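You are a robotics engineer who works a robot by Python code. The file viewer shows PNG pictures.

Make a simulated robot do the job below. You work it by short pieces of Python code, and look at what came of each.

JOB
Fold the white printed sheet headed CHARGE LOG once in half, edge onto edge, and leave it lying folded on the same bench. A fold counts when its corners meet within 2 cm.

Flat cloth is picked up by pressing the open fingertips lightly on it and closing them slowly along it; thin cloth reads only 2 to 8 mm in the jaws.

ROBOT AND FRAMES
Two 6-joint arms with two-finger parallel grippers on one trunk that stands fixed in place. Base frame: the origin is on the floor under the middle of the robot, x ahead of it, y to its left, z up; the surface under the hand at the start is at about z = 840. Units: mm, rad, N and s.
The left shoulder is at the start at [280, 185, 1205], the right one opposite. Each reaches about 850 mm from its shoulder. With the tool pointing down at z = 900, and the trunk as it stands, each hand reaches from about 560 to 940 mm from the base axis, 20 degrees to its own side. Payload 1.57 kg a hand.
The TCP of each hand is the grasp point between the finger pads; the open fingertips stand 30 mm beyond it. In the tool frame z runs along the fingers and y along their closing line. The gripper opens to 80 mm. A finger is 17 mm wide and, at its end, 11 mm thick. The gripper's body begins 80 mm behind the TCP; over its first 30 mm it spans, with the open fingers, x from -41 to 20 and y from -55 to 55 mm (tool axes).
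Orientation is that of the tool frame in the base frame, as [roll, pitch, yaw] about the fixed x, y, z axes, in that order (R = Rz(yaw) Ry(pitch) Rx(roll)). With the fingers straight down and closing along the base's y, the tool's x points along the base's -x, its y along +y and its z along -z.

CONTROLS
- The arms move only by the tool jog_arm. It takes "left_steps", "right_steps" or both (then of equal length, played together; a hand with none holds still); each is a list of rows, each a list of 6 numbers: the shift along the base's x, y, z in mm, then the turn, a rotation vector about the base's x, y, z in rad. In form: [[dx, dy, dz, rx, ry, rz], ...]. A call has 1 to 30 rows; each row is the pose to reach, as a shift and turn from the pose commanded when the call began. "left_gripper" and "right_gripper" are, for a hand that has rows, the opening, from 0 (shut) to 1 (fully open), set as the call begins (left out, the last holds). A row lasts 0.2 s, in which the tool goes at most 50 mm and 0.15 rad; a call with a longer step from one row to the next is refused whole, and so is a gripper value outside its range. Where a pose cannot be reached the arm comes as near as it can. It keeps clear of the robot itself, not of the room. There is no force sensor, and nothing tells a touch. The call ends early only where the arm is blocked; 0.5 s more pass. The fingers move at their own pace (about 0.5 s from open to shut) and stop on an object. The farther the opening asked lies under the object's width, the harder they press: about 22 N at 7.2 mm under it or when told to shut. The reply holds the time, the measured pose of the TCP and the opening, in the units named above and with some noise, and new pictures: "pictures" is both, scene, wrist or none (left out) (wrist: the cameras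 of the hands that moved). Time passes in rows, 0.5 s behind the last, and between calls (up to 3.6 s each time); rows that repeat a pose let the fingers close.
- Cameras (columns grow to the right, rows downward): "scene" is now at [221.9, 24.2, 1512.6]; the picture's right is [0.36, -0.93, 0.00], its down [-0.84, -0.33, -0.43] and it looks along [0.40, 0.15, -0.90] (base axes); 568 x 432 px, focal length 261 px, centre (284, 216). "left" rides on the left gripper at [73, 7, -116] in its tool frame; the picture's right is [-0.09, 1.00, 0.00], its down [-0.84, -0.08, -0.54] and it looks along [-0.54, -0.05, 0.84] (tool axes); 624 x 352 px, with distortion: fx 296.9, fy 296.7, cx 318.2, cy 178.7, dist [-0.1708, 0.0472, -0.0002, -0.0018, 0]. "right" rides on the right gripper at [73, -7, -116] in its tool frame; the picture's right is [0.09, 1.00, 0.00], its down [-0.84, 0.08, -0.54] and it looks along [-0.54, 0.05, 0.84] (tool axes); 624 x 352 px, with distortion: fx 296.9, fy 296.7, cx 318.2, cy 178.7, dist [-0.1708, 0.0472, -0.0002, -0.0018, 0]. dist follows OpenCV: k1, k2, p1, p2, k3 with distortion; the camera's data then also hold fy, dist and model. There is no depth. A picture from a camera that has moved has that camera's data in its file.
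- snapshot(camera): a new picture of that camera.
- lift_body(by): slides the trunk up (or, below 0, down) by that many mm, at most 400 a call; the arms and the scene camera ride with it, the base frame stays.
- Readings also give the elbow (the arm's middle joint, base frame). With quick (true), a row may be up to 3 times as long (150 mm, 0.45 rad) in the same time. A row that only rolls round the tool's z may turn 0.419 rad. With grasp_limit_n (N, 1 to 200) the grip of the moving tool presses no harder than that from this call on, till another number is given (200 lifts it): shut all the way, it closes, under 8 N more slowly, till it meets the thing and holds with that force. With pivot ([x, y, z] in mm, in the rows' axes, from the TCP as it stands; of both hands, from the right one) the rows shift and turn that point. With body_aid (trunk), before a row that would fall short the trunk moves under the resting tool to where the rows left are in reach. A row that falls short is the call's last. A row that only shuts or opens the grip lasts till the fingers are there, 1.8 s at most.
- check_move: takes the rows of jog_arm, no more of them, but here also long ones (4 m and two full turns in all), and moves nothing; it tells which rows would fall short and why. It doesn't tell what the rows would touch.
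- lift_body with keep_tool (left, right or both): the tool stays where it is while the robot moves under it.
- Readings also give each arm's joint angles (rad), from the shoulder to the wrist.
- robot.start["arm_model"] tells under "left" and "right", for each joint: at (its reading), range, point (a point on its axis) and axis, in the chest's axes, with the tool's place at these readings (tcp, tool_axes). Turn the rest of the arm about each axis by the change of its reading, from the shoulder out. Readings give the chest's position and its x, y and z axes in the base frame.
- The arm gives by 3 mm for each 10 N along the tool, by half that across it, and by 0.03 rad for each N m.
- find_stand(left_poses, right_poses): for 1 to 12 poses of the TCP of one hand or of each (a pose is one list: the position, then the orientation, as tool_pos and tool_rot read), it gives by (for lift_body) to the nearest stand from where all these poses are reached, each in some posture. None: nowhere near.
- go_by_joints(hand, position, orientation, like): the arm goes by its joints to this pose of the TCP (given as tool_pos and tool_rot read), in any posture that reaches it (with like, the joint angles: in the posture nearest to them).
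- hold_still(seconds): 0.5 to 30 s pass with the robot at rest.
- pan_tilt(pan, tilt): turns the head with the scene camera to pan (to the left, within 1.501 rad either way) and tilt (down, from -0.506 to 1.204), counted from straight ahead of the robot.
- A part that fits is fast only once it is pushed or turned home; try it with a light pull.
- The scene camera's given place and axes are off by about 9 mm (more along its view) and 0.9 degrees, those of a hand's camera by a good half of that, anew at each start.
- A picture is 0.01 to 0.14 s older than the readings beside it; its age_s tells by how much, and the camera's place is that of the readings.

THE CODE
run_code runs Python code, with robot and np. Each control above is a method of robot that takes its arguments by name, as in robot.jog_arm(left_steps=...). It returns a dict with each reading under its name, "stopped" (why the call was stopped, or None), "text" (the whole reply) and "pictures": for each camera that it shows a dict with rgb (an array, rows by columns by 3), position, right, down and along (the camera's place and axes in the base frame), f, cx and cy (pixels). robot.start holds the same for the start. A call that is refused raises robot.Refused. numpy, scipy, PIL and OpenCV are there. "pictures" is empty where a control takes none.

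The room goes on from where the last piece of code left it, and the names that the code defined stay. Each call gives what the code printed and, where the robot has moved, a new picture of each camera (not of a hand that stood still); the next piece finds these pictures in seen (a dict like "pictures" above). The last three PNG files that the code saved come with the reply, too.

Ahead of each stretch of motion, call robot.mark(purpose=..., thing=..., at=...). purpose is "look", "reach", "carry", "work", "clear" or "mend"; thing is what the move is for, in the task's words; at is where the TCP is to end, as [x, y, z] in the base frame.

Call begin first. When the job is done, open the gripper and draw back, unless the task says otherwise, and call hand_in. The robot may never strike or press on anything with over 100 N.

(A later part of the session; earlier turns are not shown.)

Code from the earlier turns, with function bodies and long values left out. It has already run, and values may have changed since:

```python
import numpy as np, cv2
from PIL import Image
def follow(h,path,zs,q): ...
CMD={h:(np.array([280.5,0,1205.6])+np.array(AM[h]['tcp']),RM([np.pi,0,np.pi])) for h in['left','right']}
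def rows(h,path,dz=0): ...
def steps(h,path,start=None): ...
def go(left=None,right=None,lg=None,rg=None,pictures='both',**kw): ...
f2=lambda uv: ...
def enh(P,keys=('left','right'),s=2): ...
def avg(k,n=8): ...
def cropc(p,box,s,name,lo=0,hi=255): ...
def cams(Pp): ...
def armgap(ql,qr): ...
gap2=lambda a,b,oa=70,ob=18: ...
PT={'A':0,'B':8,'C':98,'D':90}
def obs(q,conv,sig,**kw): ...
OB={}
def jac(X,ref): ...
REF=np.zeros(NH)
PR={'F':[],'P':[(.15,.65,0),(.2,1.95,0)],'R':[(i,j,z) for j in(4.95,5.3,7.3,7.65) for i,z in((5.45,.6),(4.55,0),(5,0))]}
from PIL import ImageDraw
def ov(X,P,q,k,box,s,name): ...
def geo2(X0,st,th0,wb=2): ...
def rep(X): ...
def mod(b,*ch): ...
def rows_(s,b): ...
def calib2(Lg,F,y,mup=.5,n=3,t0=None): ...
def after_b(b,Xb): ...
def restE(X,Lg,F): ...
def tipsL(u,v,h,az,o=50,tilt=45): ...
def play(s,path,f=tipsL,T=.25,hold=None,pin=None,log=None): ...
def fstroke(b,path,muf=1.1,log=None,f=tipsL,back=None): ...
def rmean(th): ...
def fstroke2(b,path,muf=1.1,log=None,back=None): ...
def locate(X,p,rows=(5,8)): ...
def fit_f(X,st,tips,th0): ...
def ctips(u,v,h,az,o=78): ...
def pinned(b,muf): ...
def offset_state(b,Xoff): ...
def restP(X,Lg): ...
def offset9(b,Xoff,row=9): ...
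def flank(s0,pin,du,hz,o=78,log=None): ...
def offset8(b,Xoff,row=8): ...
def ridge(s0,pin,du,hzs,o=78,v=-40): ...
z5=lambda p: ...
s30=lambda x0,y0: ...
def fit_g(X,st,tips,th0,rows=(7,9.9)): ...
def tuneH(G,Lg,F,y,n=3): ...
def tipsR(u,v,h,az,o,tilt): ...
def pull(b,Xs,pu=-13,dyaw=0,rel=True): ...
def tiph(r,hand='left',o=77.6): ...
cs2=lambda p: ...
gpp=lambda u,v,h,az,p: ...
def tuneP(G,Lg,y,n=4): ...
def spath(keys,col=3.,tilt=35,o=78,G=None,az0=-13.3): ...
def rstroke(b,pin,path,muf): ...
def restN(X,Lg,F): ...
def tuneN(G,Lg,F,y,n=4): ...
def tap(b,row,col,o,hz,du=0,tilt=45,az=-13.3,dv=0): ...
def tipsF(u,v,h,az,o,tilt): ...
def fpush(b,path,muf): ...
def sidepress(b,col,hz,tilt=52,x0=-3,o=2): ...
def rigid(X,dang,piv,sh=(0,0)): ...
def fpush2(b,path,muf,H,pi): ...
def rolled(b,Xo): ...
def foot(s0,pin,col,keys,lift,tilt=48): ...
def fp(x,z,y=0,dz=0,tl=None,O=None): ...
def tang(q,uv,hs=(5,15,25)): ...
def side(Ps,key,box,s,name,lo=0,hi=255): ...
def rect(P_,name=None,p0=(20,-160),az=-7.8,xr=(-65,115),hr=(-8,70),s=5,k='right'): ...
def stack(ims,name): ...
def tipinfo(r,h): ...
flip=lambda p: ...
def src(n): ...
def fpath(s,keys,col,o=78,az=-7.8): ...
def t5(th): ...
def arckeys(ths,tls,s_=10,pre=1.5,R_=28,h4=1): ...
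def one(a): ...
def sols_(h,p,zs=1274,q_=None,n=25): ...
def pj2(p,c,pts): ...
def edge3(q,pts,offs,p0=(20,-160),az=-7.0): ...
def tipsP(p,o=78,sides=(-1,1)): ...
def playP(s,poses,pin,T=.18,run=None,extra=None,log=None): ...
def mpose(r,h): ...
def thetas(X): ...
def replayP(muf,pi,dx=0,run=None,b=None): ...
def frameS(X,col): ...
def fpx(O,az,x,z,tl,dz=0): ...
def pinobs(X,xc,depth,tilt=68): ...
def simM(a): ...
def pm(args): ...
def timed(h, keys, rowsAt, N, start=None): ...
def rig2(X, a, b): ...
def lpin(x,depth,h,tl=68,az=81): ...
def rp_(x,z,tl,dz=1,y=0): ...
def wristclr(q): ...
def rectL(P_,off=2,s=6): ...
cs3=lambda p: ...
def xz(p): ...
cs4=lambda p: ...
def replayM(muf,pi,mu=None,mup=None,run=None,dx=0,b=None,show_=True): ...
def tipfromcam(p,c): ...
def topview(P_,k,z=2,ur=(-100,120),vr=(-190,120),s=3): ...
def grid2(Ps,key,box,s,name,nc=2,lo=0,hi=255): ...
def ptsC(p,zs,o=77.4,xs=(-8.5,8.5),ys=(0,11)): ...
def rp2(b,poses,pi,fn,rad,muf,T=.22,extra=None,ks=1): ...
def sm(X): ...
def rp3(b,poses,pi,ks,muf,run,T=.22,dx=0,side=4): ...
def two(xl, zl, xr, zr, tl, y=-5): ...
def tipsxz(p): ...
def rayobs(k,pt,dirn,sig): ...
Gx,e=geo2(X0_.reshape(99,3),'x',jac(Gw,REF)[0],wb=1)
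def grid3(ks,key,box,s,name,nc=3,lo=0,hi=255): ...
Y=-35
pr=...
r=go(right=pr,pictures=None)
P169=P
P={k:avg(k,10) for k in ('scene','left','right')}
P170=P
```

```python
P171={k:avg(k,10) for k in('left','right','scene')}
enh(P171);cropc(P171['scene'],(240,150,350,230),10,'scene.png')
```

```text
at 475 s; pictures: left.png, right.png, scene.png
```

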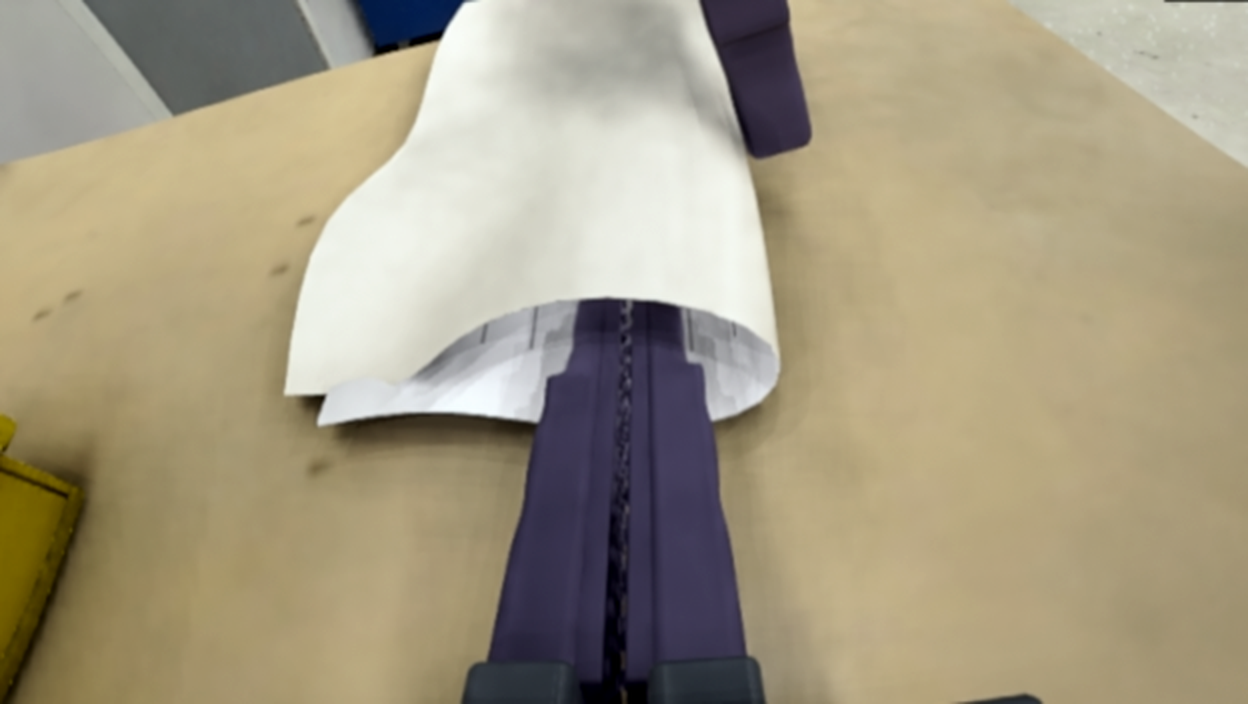

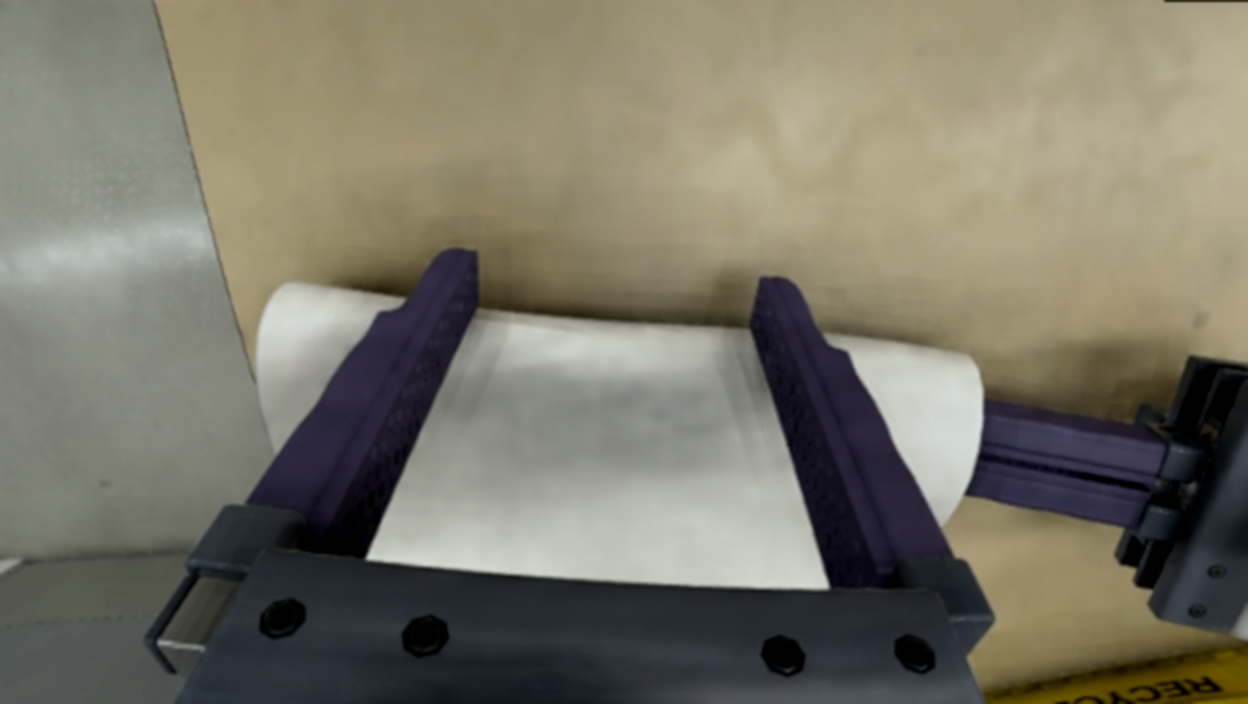

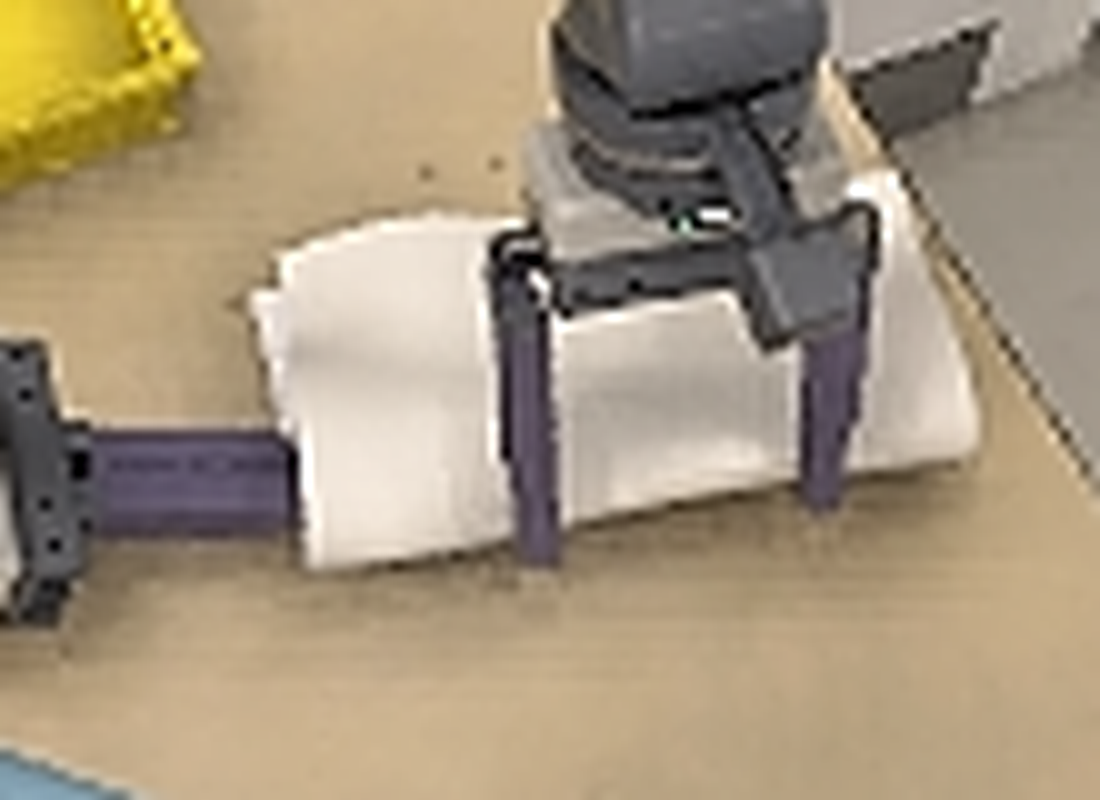

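```python
k4=two(4,25,3,26,20,y=-35);k5=two(11,23.5,10,25,23,y=-35)
path=timed('right',[k4,k5],[4,8],9)
print(steps('right',path))
robot.mark(purpose='work',thing='fold of the CHARGE LOG sheet',at=[float(x) for x in k5[0]])
r=go(right=path,pictures=None)
print(tiph(r,'right'))
P172={k:avg(k,10) for k in('left','right','scene')}
enh(P172);cropc(P172['scene'],(240,150,350,230),10,'scene.png')
```

```text
(np.float64(2.258436531626973), 0.01947010498583888)
t 477.1 stopped None chest [280.4, -0.9, 1273.8]
left tip [ 60.98 -14.52   8.65] err [ 1.41 -0.33  2.66] rot err mrad [-9.57  4.71 -2.64] open 1.0 q [0.791, 1.602, 0.0, 1.874, 1.513, 1.154, -0.356]
right tip [ 13.68 -93.3   28.62] err [-0.77 -0.01 -0.38] rot err mrad [7.55 1.23 1.01] open 77.6 q [-0.663, 1.351, 0.0, 1.126, 0.03, 1.068, 0.077]
[[29.5, -51.22, 24.84], [13.22, -138.31, 25.71]]
at 477 s; pictures: scene, right, left.png, right.png, scene.png
```

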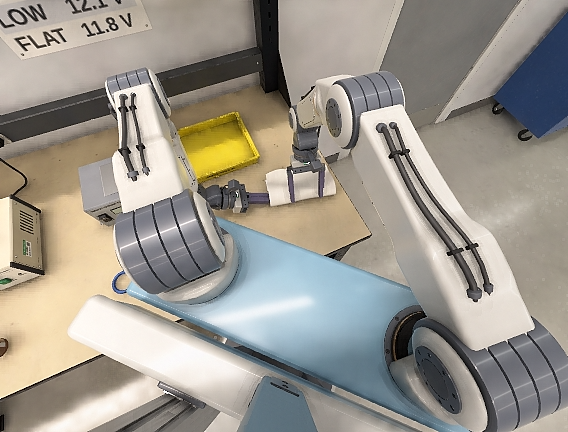

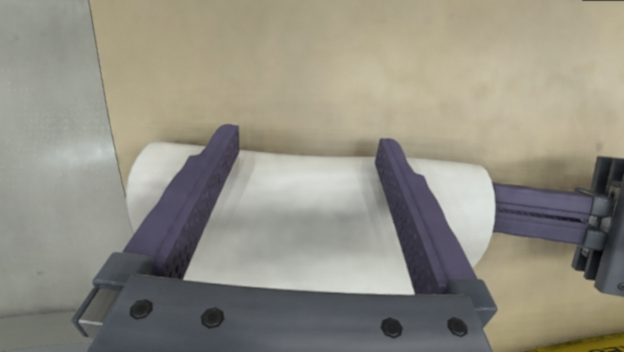

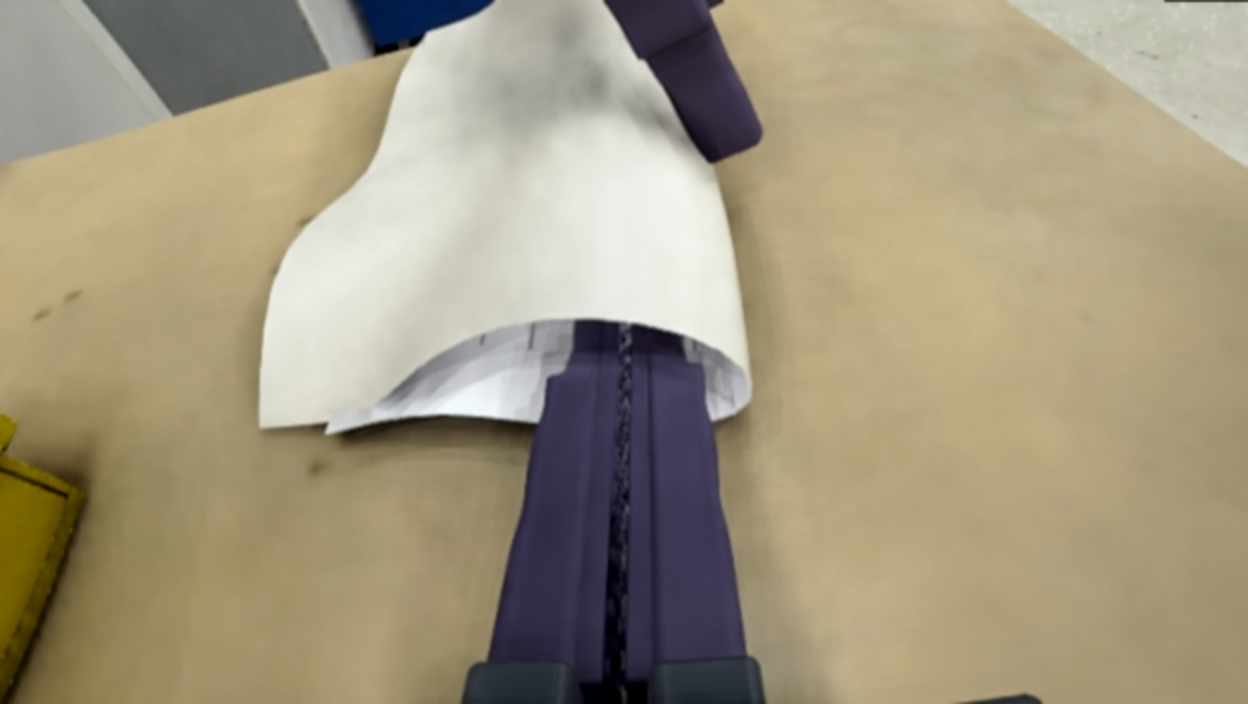

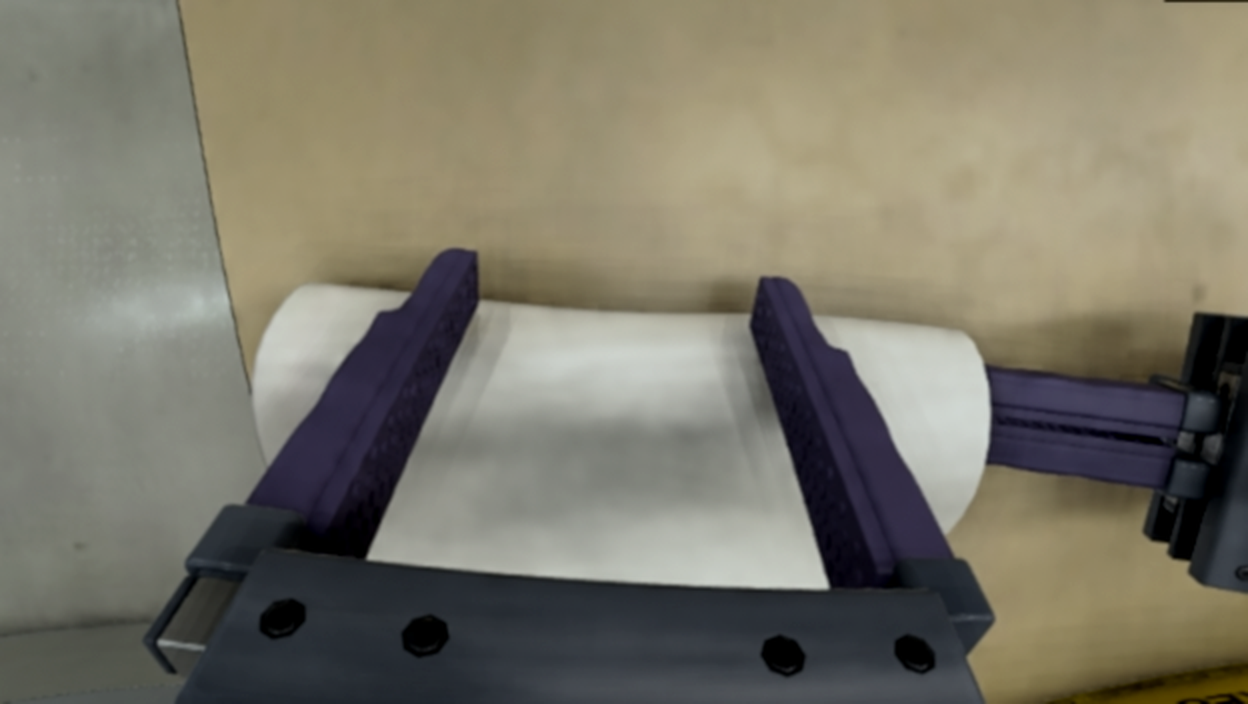

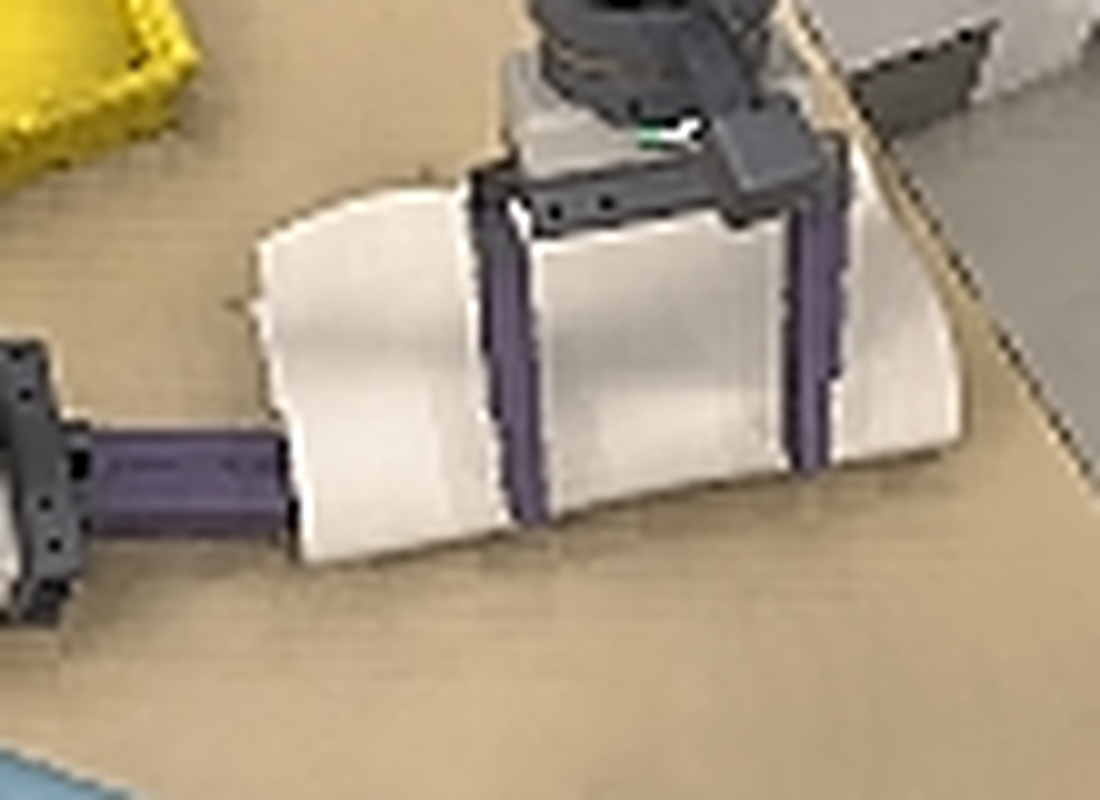

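```python
stack([rectL(P171),rectL(P172)],'rect.png')
```

```text
at 477 s; pictures: rect.png
```

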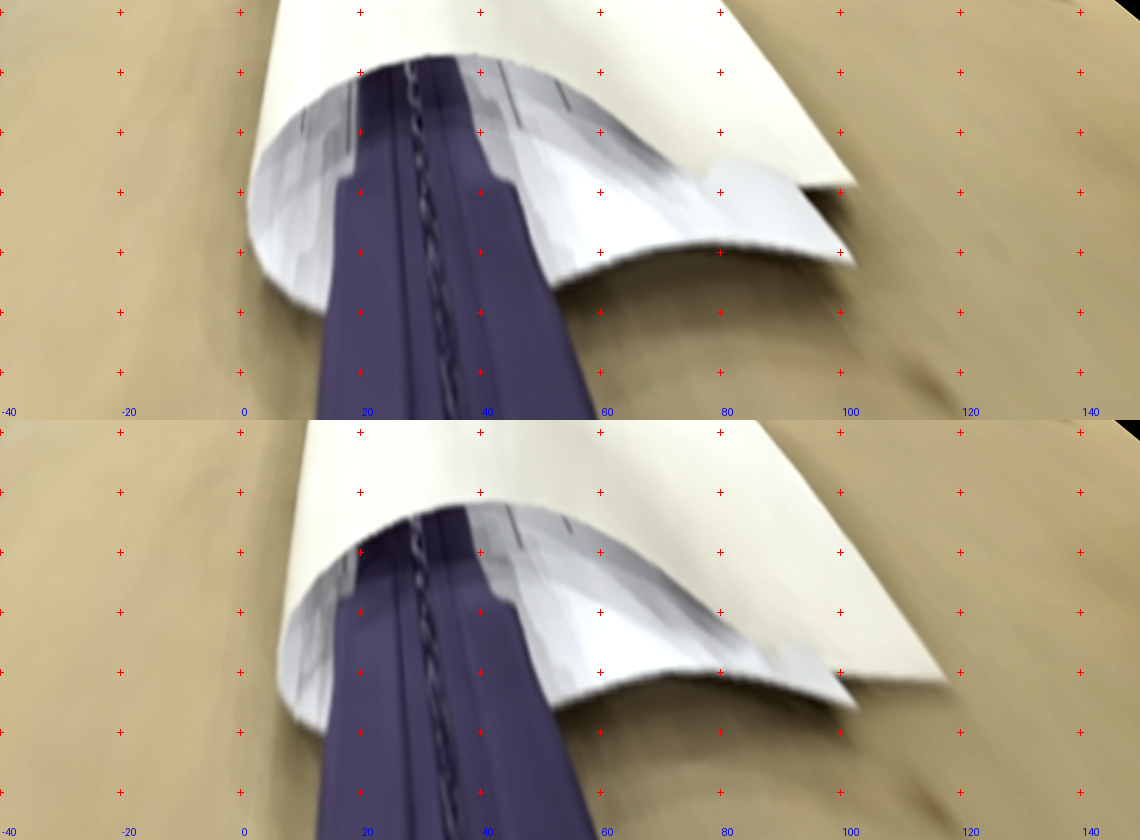

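```python
k6=two(17,16,16,21,25,y=-35)
path=timed('right',[k6],[6],7)
print(steps('right',path))
robot.mark(purpose='work',thing='fold of the CHARGE LOG sheet',at=[float(x) for x in k6[0]])
r=go(right=path,pictures=None)
print(tiph(r,'right'))
P173={k:avg(k,10) for k in('left','right','scene')}
enh(P173);cropc(P173['scene'],(240,150,350,230),10,'scene.png')
```

```text
(np.float64(1.5571426003076254), 0.008789411903165123)
t 478.8 stopped None chest [280.3, -0.9, 1273.8]
left tip [ 60.98 -14.52   8.65] err [ 1.41 -0.33  2.66] rot err mrad [-9.68  3.98 -2.78] open 1.0 q [0.791, 1.602, 0.0, 1.873, 1.511, 1.154, -0.356]
right tip [ 20.46 -94.7   23.59] err [-0.03 -0.62  0.07] rot err mrad [10.39  2.3   1.66] open 77.2 q [-0.674, 1.428, 0.0, 0.979, 0.0, 1.178, 0.113]
[[36.08, -52.77, 17.91], [19.89, -139.78, 22.04]]
at 479 s; pictures: scene, right, left.png, right.png, scene.png
```

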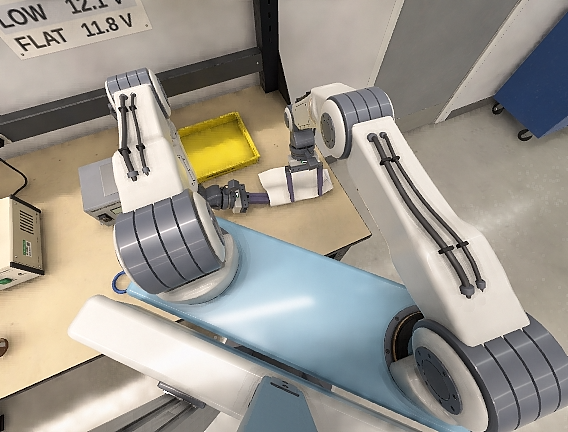

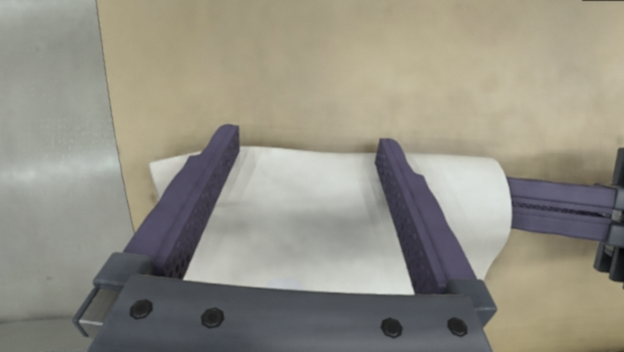

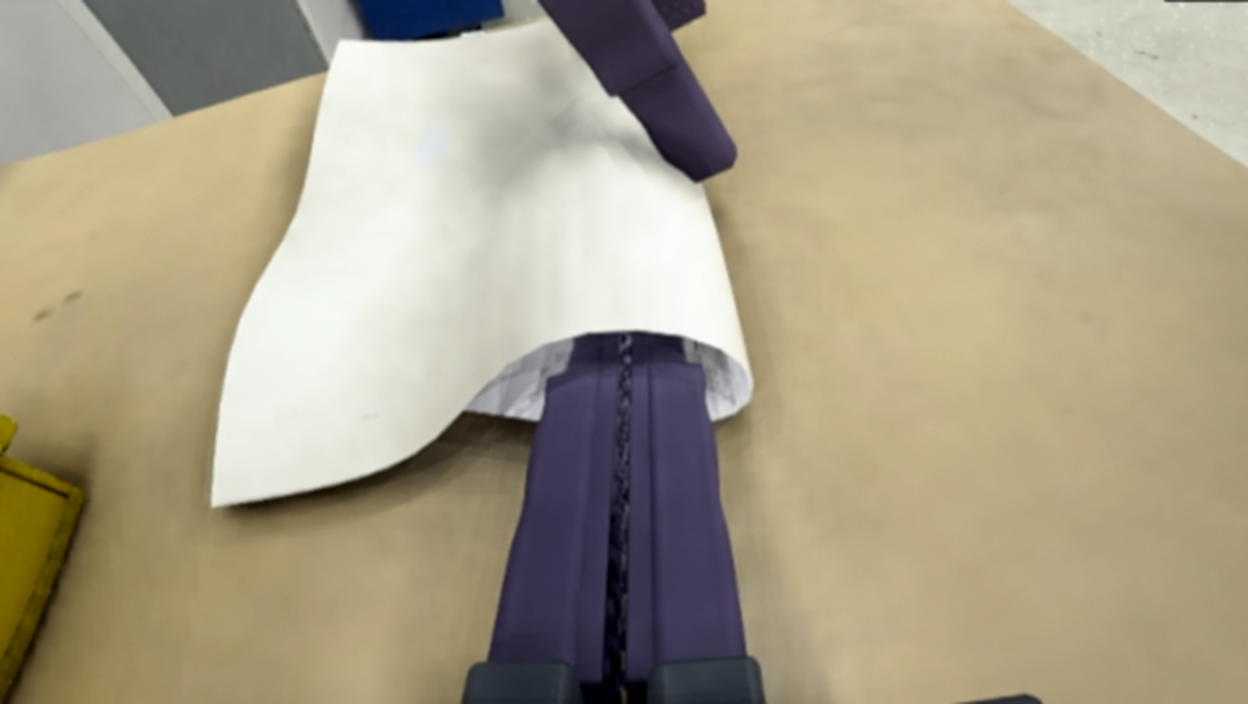

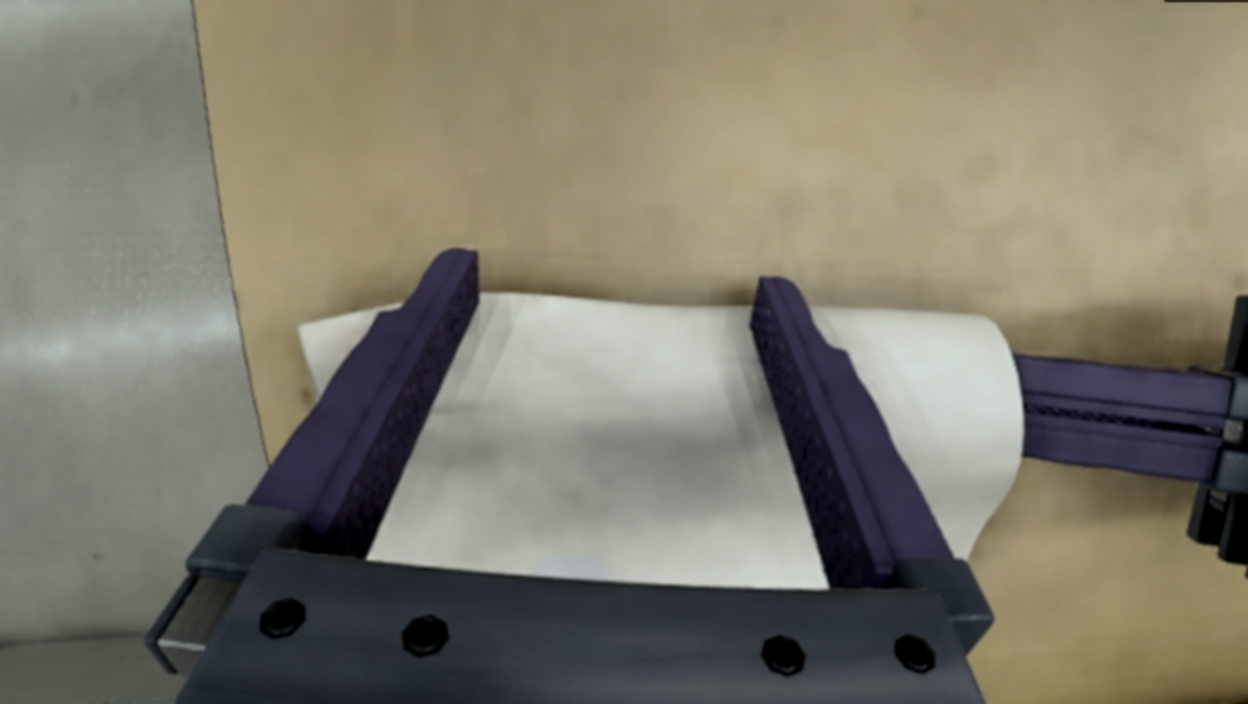

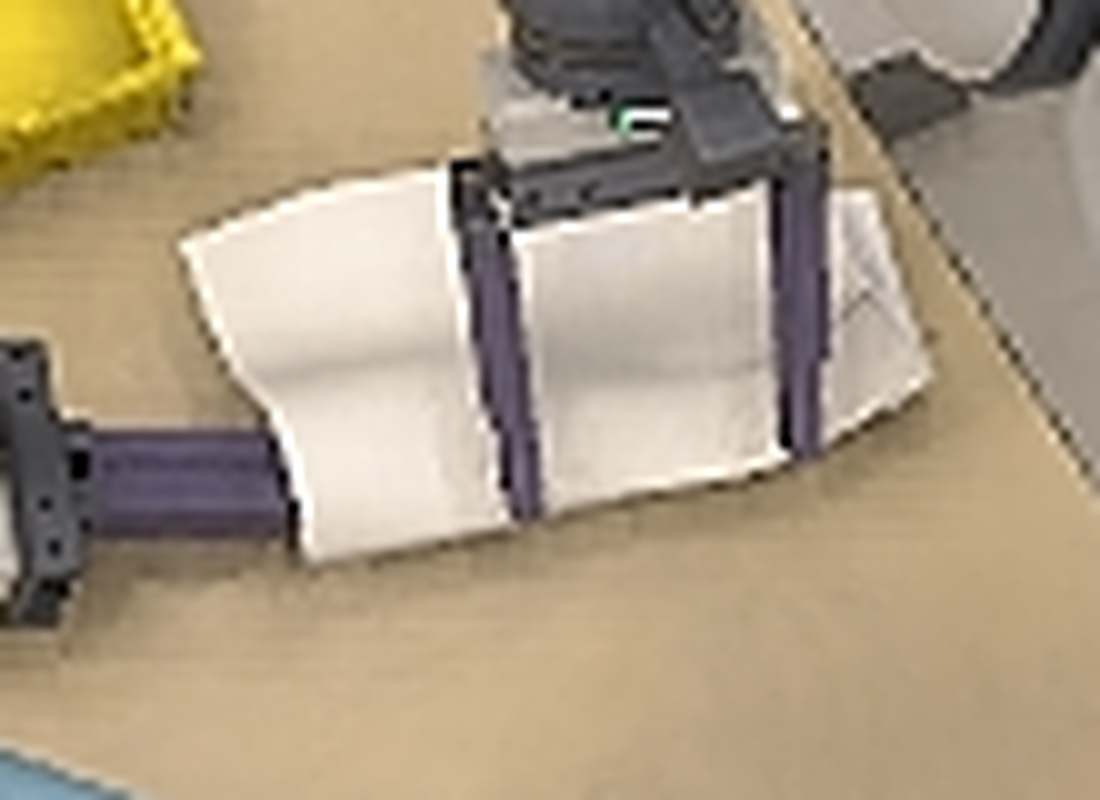

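```python
stack([rectL(P172),rectL(P173)],'rect.png')
cropc(P173['left'],(90,0,400,270),4,'lz.png',60,255)
cropc(P173['right'],(120,110,540,300),3,'rz.png',100,240)
print(PT); print(list(OB.keys())[-8:])
k=list(OB.keys())[-1];print(k,[(o[0]) for o in OB[k]]);print(PR[k])
```

```text
{'A': 0, 'B': 8, 'C': 98, 'D': 90}
['r1', 's', 't', 'u', 'v', 'u2', 'w', 'x']
x ['D', 'C', 'bl', 'bl', 'bl', 'bl', 'bl', 'tl', 'tl', 'tl', 'tl', 'tl', 'tl', 'tl', 'tl', 'tl', 'tl', 'tf', 'tf', 'tf', 'tf', 'tr', 'tr', 'fo', 'fo', 'fo', 'fo', 'fo', 'fo', 'fo', 'fo', 'fo', 'tr', 'tr', 'tr', 'tl', 'tl', 'tl', 'D', 'fo', 'fo', 'fo', 'fo', 'fo', 'fo', 'fo', 'fo', 'tl', 'tl', 'tl', 'tr', 'tr', 'tf', 'tf', 'tf', 'B', 'A']
[(2.7, 1.0, 0.3)]
at 479 s; pictures: rect.png, lz.png, rz.png
```

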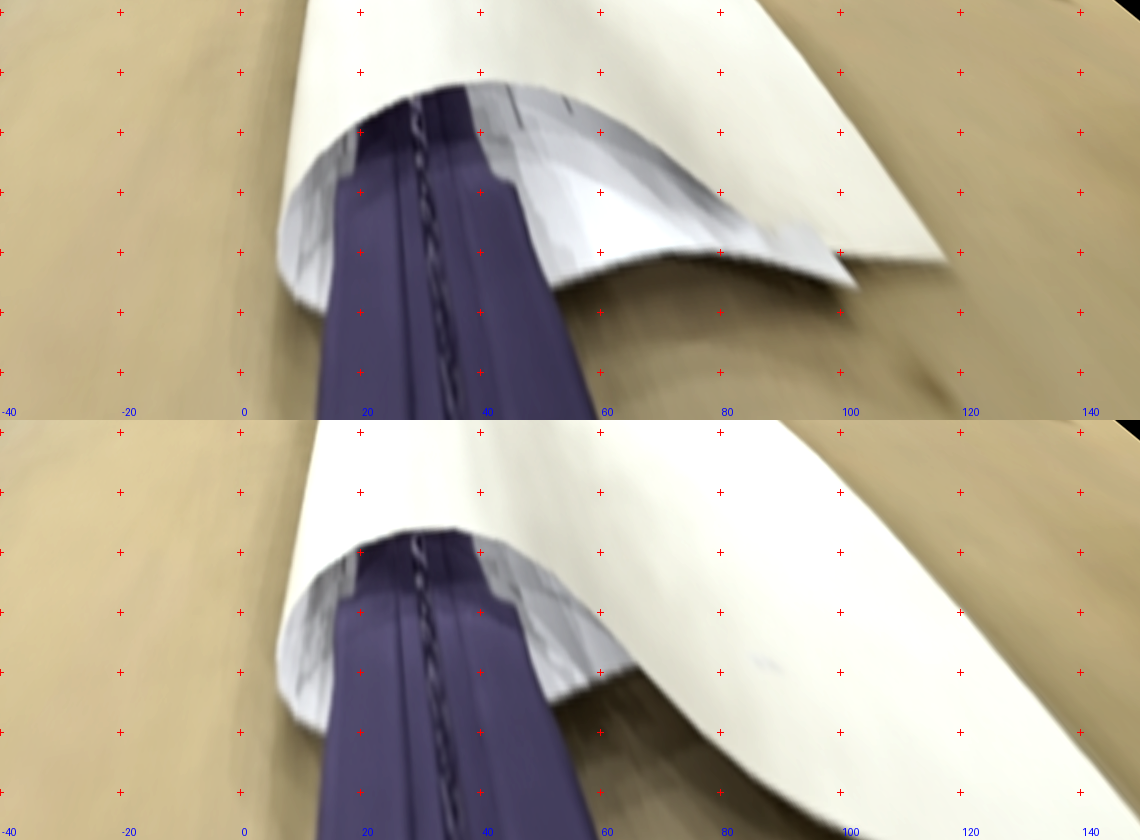

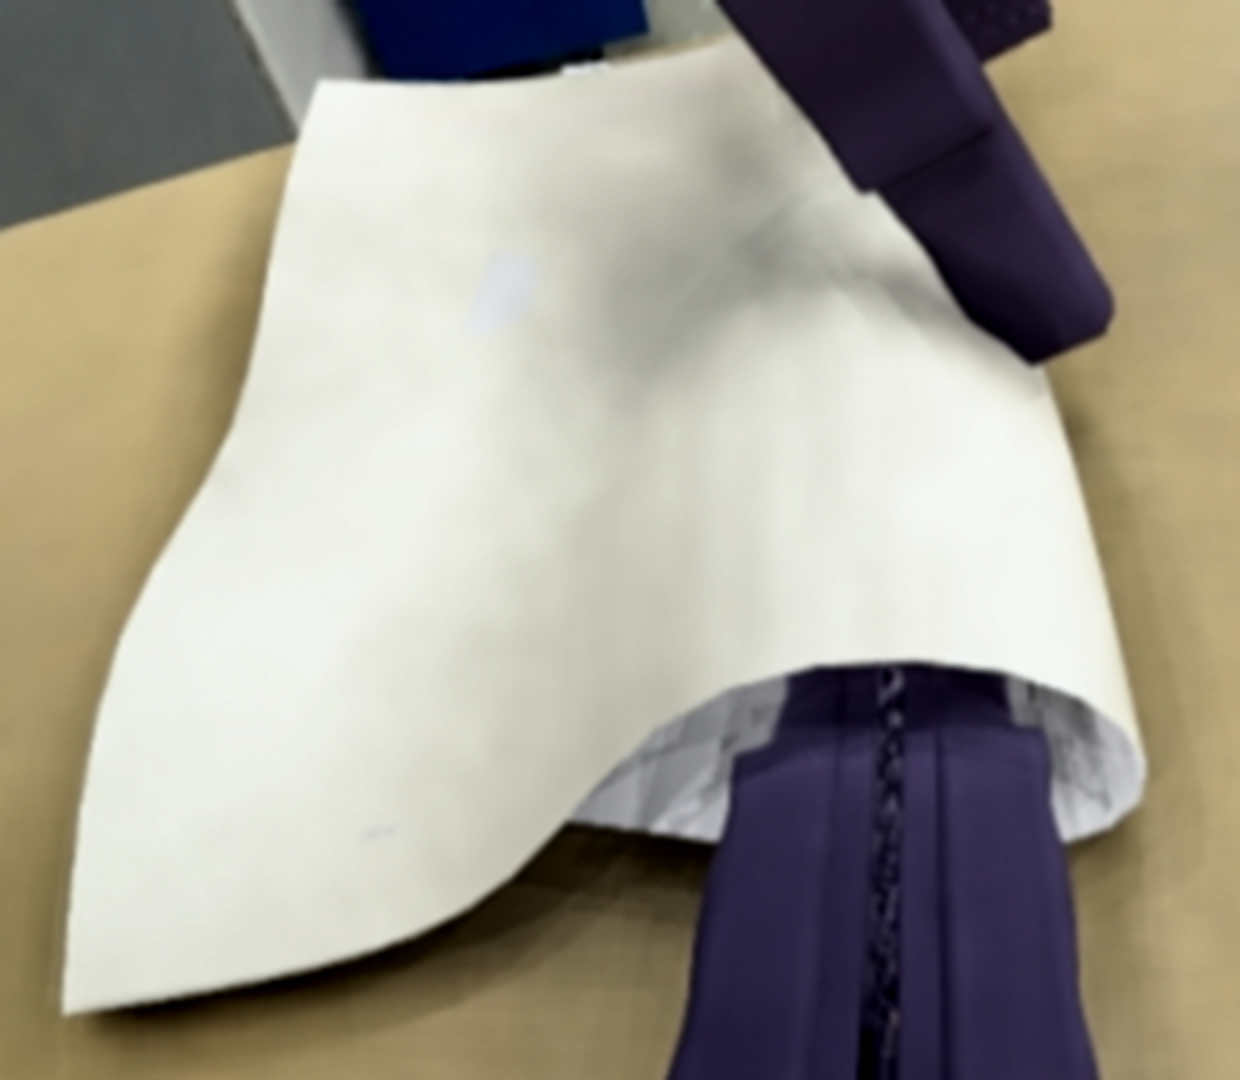

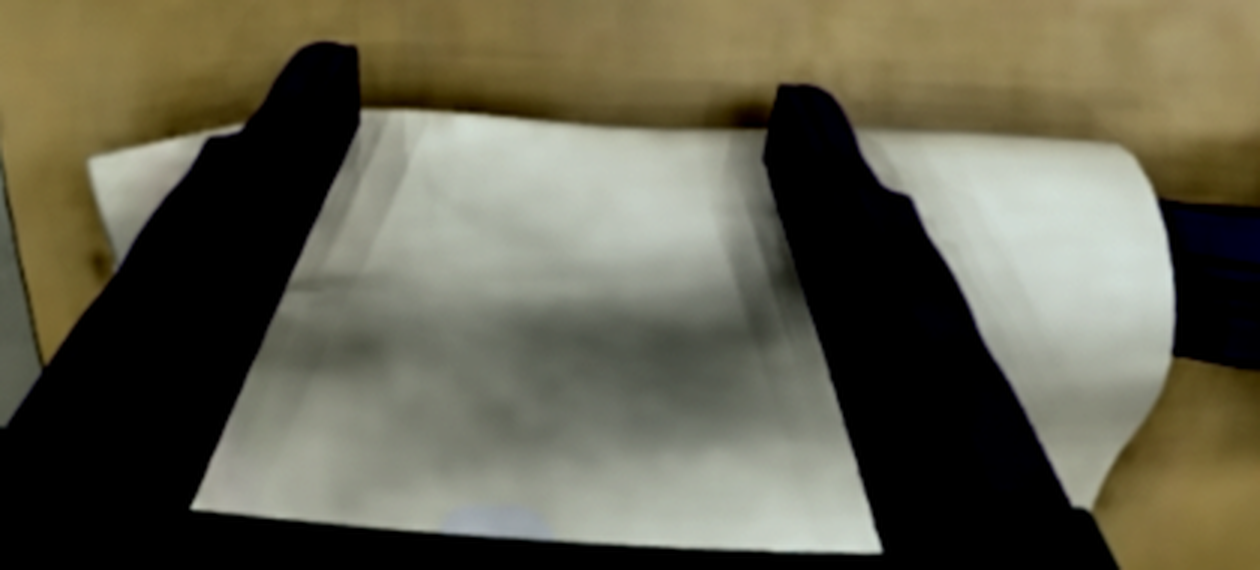

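```python
ql,qr,qs=cams(P173)
OB['y']=obs(ql,f2,1.0,D=(212,506),C=(339,41),
 tl=[(250,501),(300,492),(350,480),(400,462),(440,435),(466,409),(500,374),(540,348),(580,334),(630,330),(680,337),(720,350),(745,372)],
 bl=[(740,412),(715,421),(535,421),(470,412)],
 tf=[(216,430),(228,360),(243,312),(280,243),(298,208),(310,150),(325,85)],
 tr=[(380,41),(430,40),(480,33),(530,22)],fo=[(745,345),(730,290),(715,230),(703,185)])
OB['y']+=obs(qr,f2,1.0,fo=[(305,324),(350,313),(400,303),(485,293),(550,296),(620,302),(700,305),(830,308),(900,312),(975,316)],tl=[(1005,335),(1020,375),(1024,420),(1018,465),(1000,505),(980,535)])
OB['y']+=obs(qs,cs4,2.0,D=(180,243),B=(872,192),tl=[(205,310),(235,375),(265,405),(285,470)],tf=[(250,212),(330,185),(440,168)],fo=[(330,560),(400,546),(500,524),(560,514),(650,495),(770,472),(830,440),(880,412),(925,383)])
OB['y']+=[o for o in OB['x'] if o[0]=='A']
PR['y']=PR['x']
Gy,e=geo2(Gx,'y',jac(Gx,REF)[0]);print(e);rep(Gy);print(thetas(Gy))
ov(Gy,P173,ql,'left',(90,0,400,270),3,'o1.png');ov(Gy,P173,qr,'right',(120,110,540,300),3,'o2.png');ov(Gy,P173,qs,'scene',(240,150,350,230),9,'o3.png')
```

```text
0.7772226255657697
D-A [31. 12. -3.] 34  C-B [47. 13. 21.] 53 hmax 46
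r2  -11    2    0    2    3    1    1   11 |d  19 -10   8   1   0   0   0   0 |c   6  -5  -1   0   0   0   0
r3   17   24   21   22   26   31   38   45 |d   1   3   3   5   7   9  10  10 |c  -2  -2  -2  -4  -5  -6  -7
r4   99  100  102  107  111  112  111  108 |d   4   5  13  13  12   9   6  37 |c  -3  -4 -10  -9  -8  -6  -4
r5   32   40   54   46   37   28   15  -11 |d  17  35   1  -2  -4 -13   0  57 |c -12 -22  -1   0   1   7  23
r6   49    8  -15  -16  -13   -1   10  -30 |d -25 -33  -3   0   4  16   7 -67 |c  31   2   0  -3 -11  -4  57
r7   26   61   65   68   68   58   55   94 |d  20   3   4   4   3   1  -1 -35 |c  -5  -2  -3  -3  -1   0  23
r8  -40  -60  -66  -65  -62  -64  -76  -56 |d -26  -5   6   7  -2 -18  -5 -22 |c  17   4  -4  -5   1  13  -2
r9    5    6   -2   -6   -1    4    5    8 |d  -3  -6   2   5 -12  -3 -18  20 |c  15  12  -1 -10  -4  12  -5
[[138, 2, 9], [111, 3, 14], [85, 9, 6], [58, 14, 0], [32, 19, 8], [44, 17, 33], [69, 14, 46], [93, 17, 32], [114, 18, 14], [141, 16, 7], [169, 14, 6]]
[[132, -52, 2], [105, -47, 4], [77, -43, 3], [50, -39, 0], [24, -35, 10], [39, -36, 33], [67, -36, 29], [95, -37, 33], [110, -36, 10], [138, -38, 13], [166, -39, 16]]
[[125, -105, 3], [97, -101, 1], [70, -96, 0], [42, -92, 0], [17, -89, 12], [39, -90, 30], [67, -90, 26], [94, -91, 31], [108, -90, 6], [136, -91, 5], [164, -92, 6]]
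[[117, -158, 2], [89, -154, 0], [62, -150, 0], [34, -146, 0], [12, -143, 17], [38, -143, 28], [65, -144, 31], [93, -145, 28], [105, -144, 3], [133, -144, 9], [160, -145, 14]]
[[109, -212, 1], [82, -207, 5], [54, -203, 0], [27, -199, 0], [10, -197, 22], [37, -196, 19], [60, -184, 8], [82, -196, 21], [104, -198, 3], [128, -197, 17], [155, -198, 22]]
[ 117  124  142  156 -174]
at 479 s; pictures: o1.png, o2.png, o3.png
```

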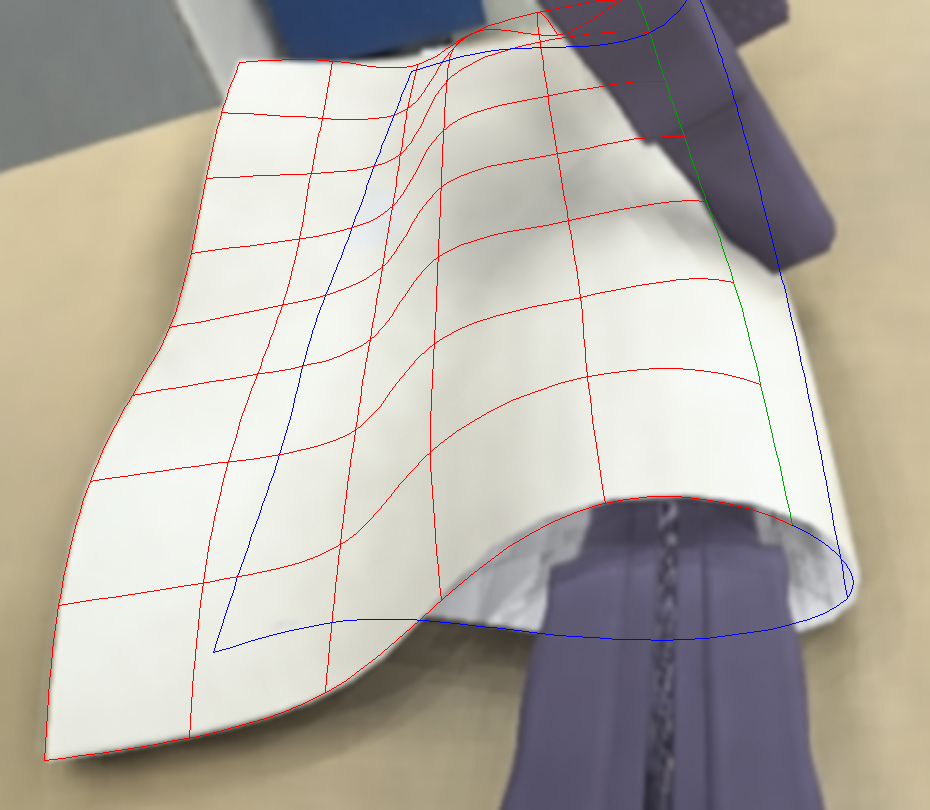

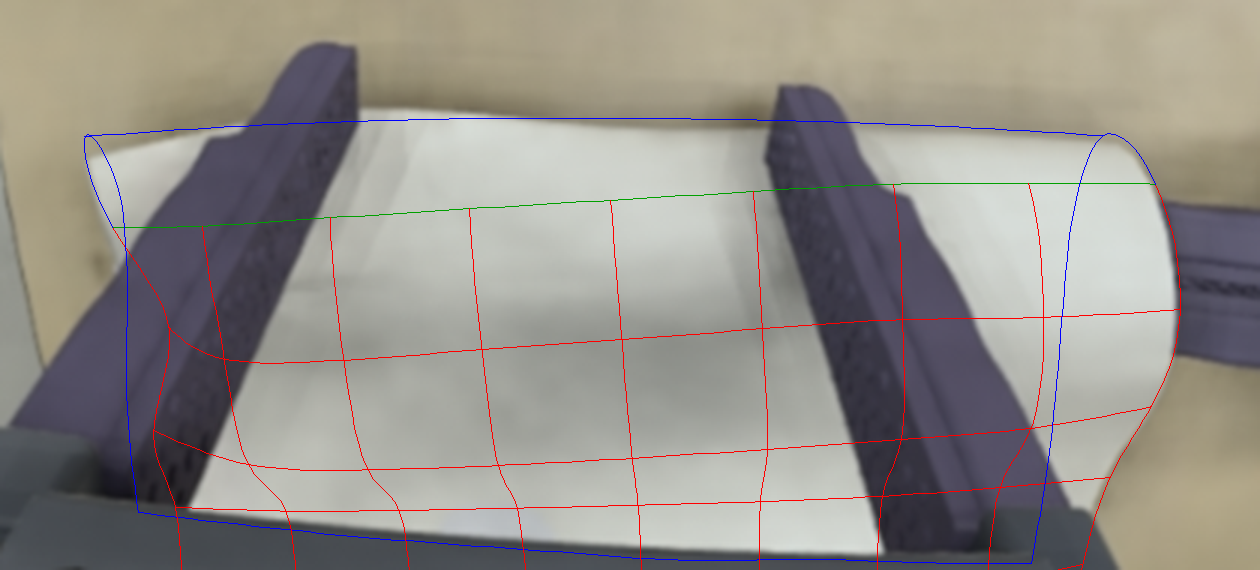

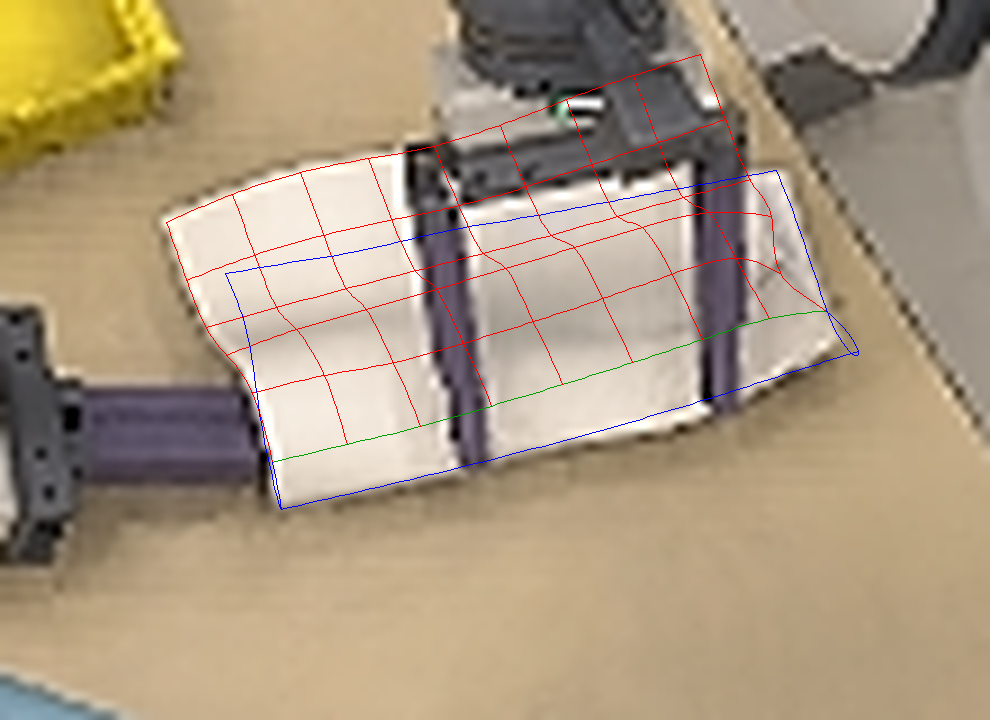

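```python
k7a=two(20.5,9,16,22,25,y=-35);k7=two(22,0,16,22,25,y=-35)
path=timed('right',[k7a,k7],[4,9],10)
print(steps('right',path))
print(robot.check_move(right_steps=rows('right',path))['text'])
```

```text
(np.float64(1.3907812622822224), 0.026458797036499376)
every row is in reach
at 479 s; pictures: scene
```

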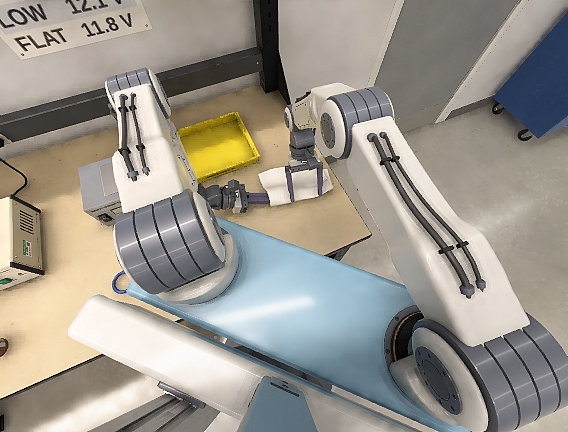

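```python
print(gap2(CMD['left'],k7,0,78), gap2(CMD['left'],CMD['right'],0,78))
qq=follow('right',path,1274.5,np.array(r['right_joints'] if 'right_joints' in r else [-0.674, 1.428, 0.0, 0.979, 0.0, 1.178, 0.113]))
print(np.round(qq[-1][0],2),qq[-1][1],armgap([0.791, 1.602, 0.0, 1.873, 1.511, 1.154, -0.356],qq[-1][0]))
```

```text
25.071739024800422 32.59749719304193
[-0.75  1.51  0.    0.84 -0.12  1.28  0.36] 2.622489422935585e-13 248.83462449136084
at 479 s; pictures: none, as the robot has not moved
```

```python
k7a=two(20,8,15.5,22.5,25,y=-35)
path=timed('right',[k7a],[6],7)
robot.mark(purpose='work',thing='fold of the CHARGE LOG sheet',at=[float(x) for x in k7a[0]])
r=go(right=path,pictures=None)
print(tiph(r,'right'))
P174={k:avg(k,10) for k in('left','right','scene')}
enh(P174);cropc(P174['scene'],(240,150,350,230),10,'scene.png')
```

```text
t 480.7 stopped None chest [280.3, -0.8, 1273.8]
left tip [ 60.98 -14.52   8.65] err [ 1.41 -0.33  2.66] rot err mrad [-9.57  4.71 -2.64] open 1.0 q [0.791, 1.602, 0.0, 1.874, 1.513, 1.154, -0.356]
right tip [ 21.67 -93.76  19.6 ] err [-0.35 -0.6  -0.62] rot err mrad [6.76 2.04 1.87] open 77.7 q [-0.712, 1.466, 0.0, 0.913, -0.066, 1.227, 0.255]
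[[38.71, -53.35, 9.04], [19.37, -138.68, 23.0]]
at 481 s; pictures: scene, right, left.png, right.png, scene.png
```

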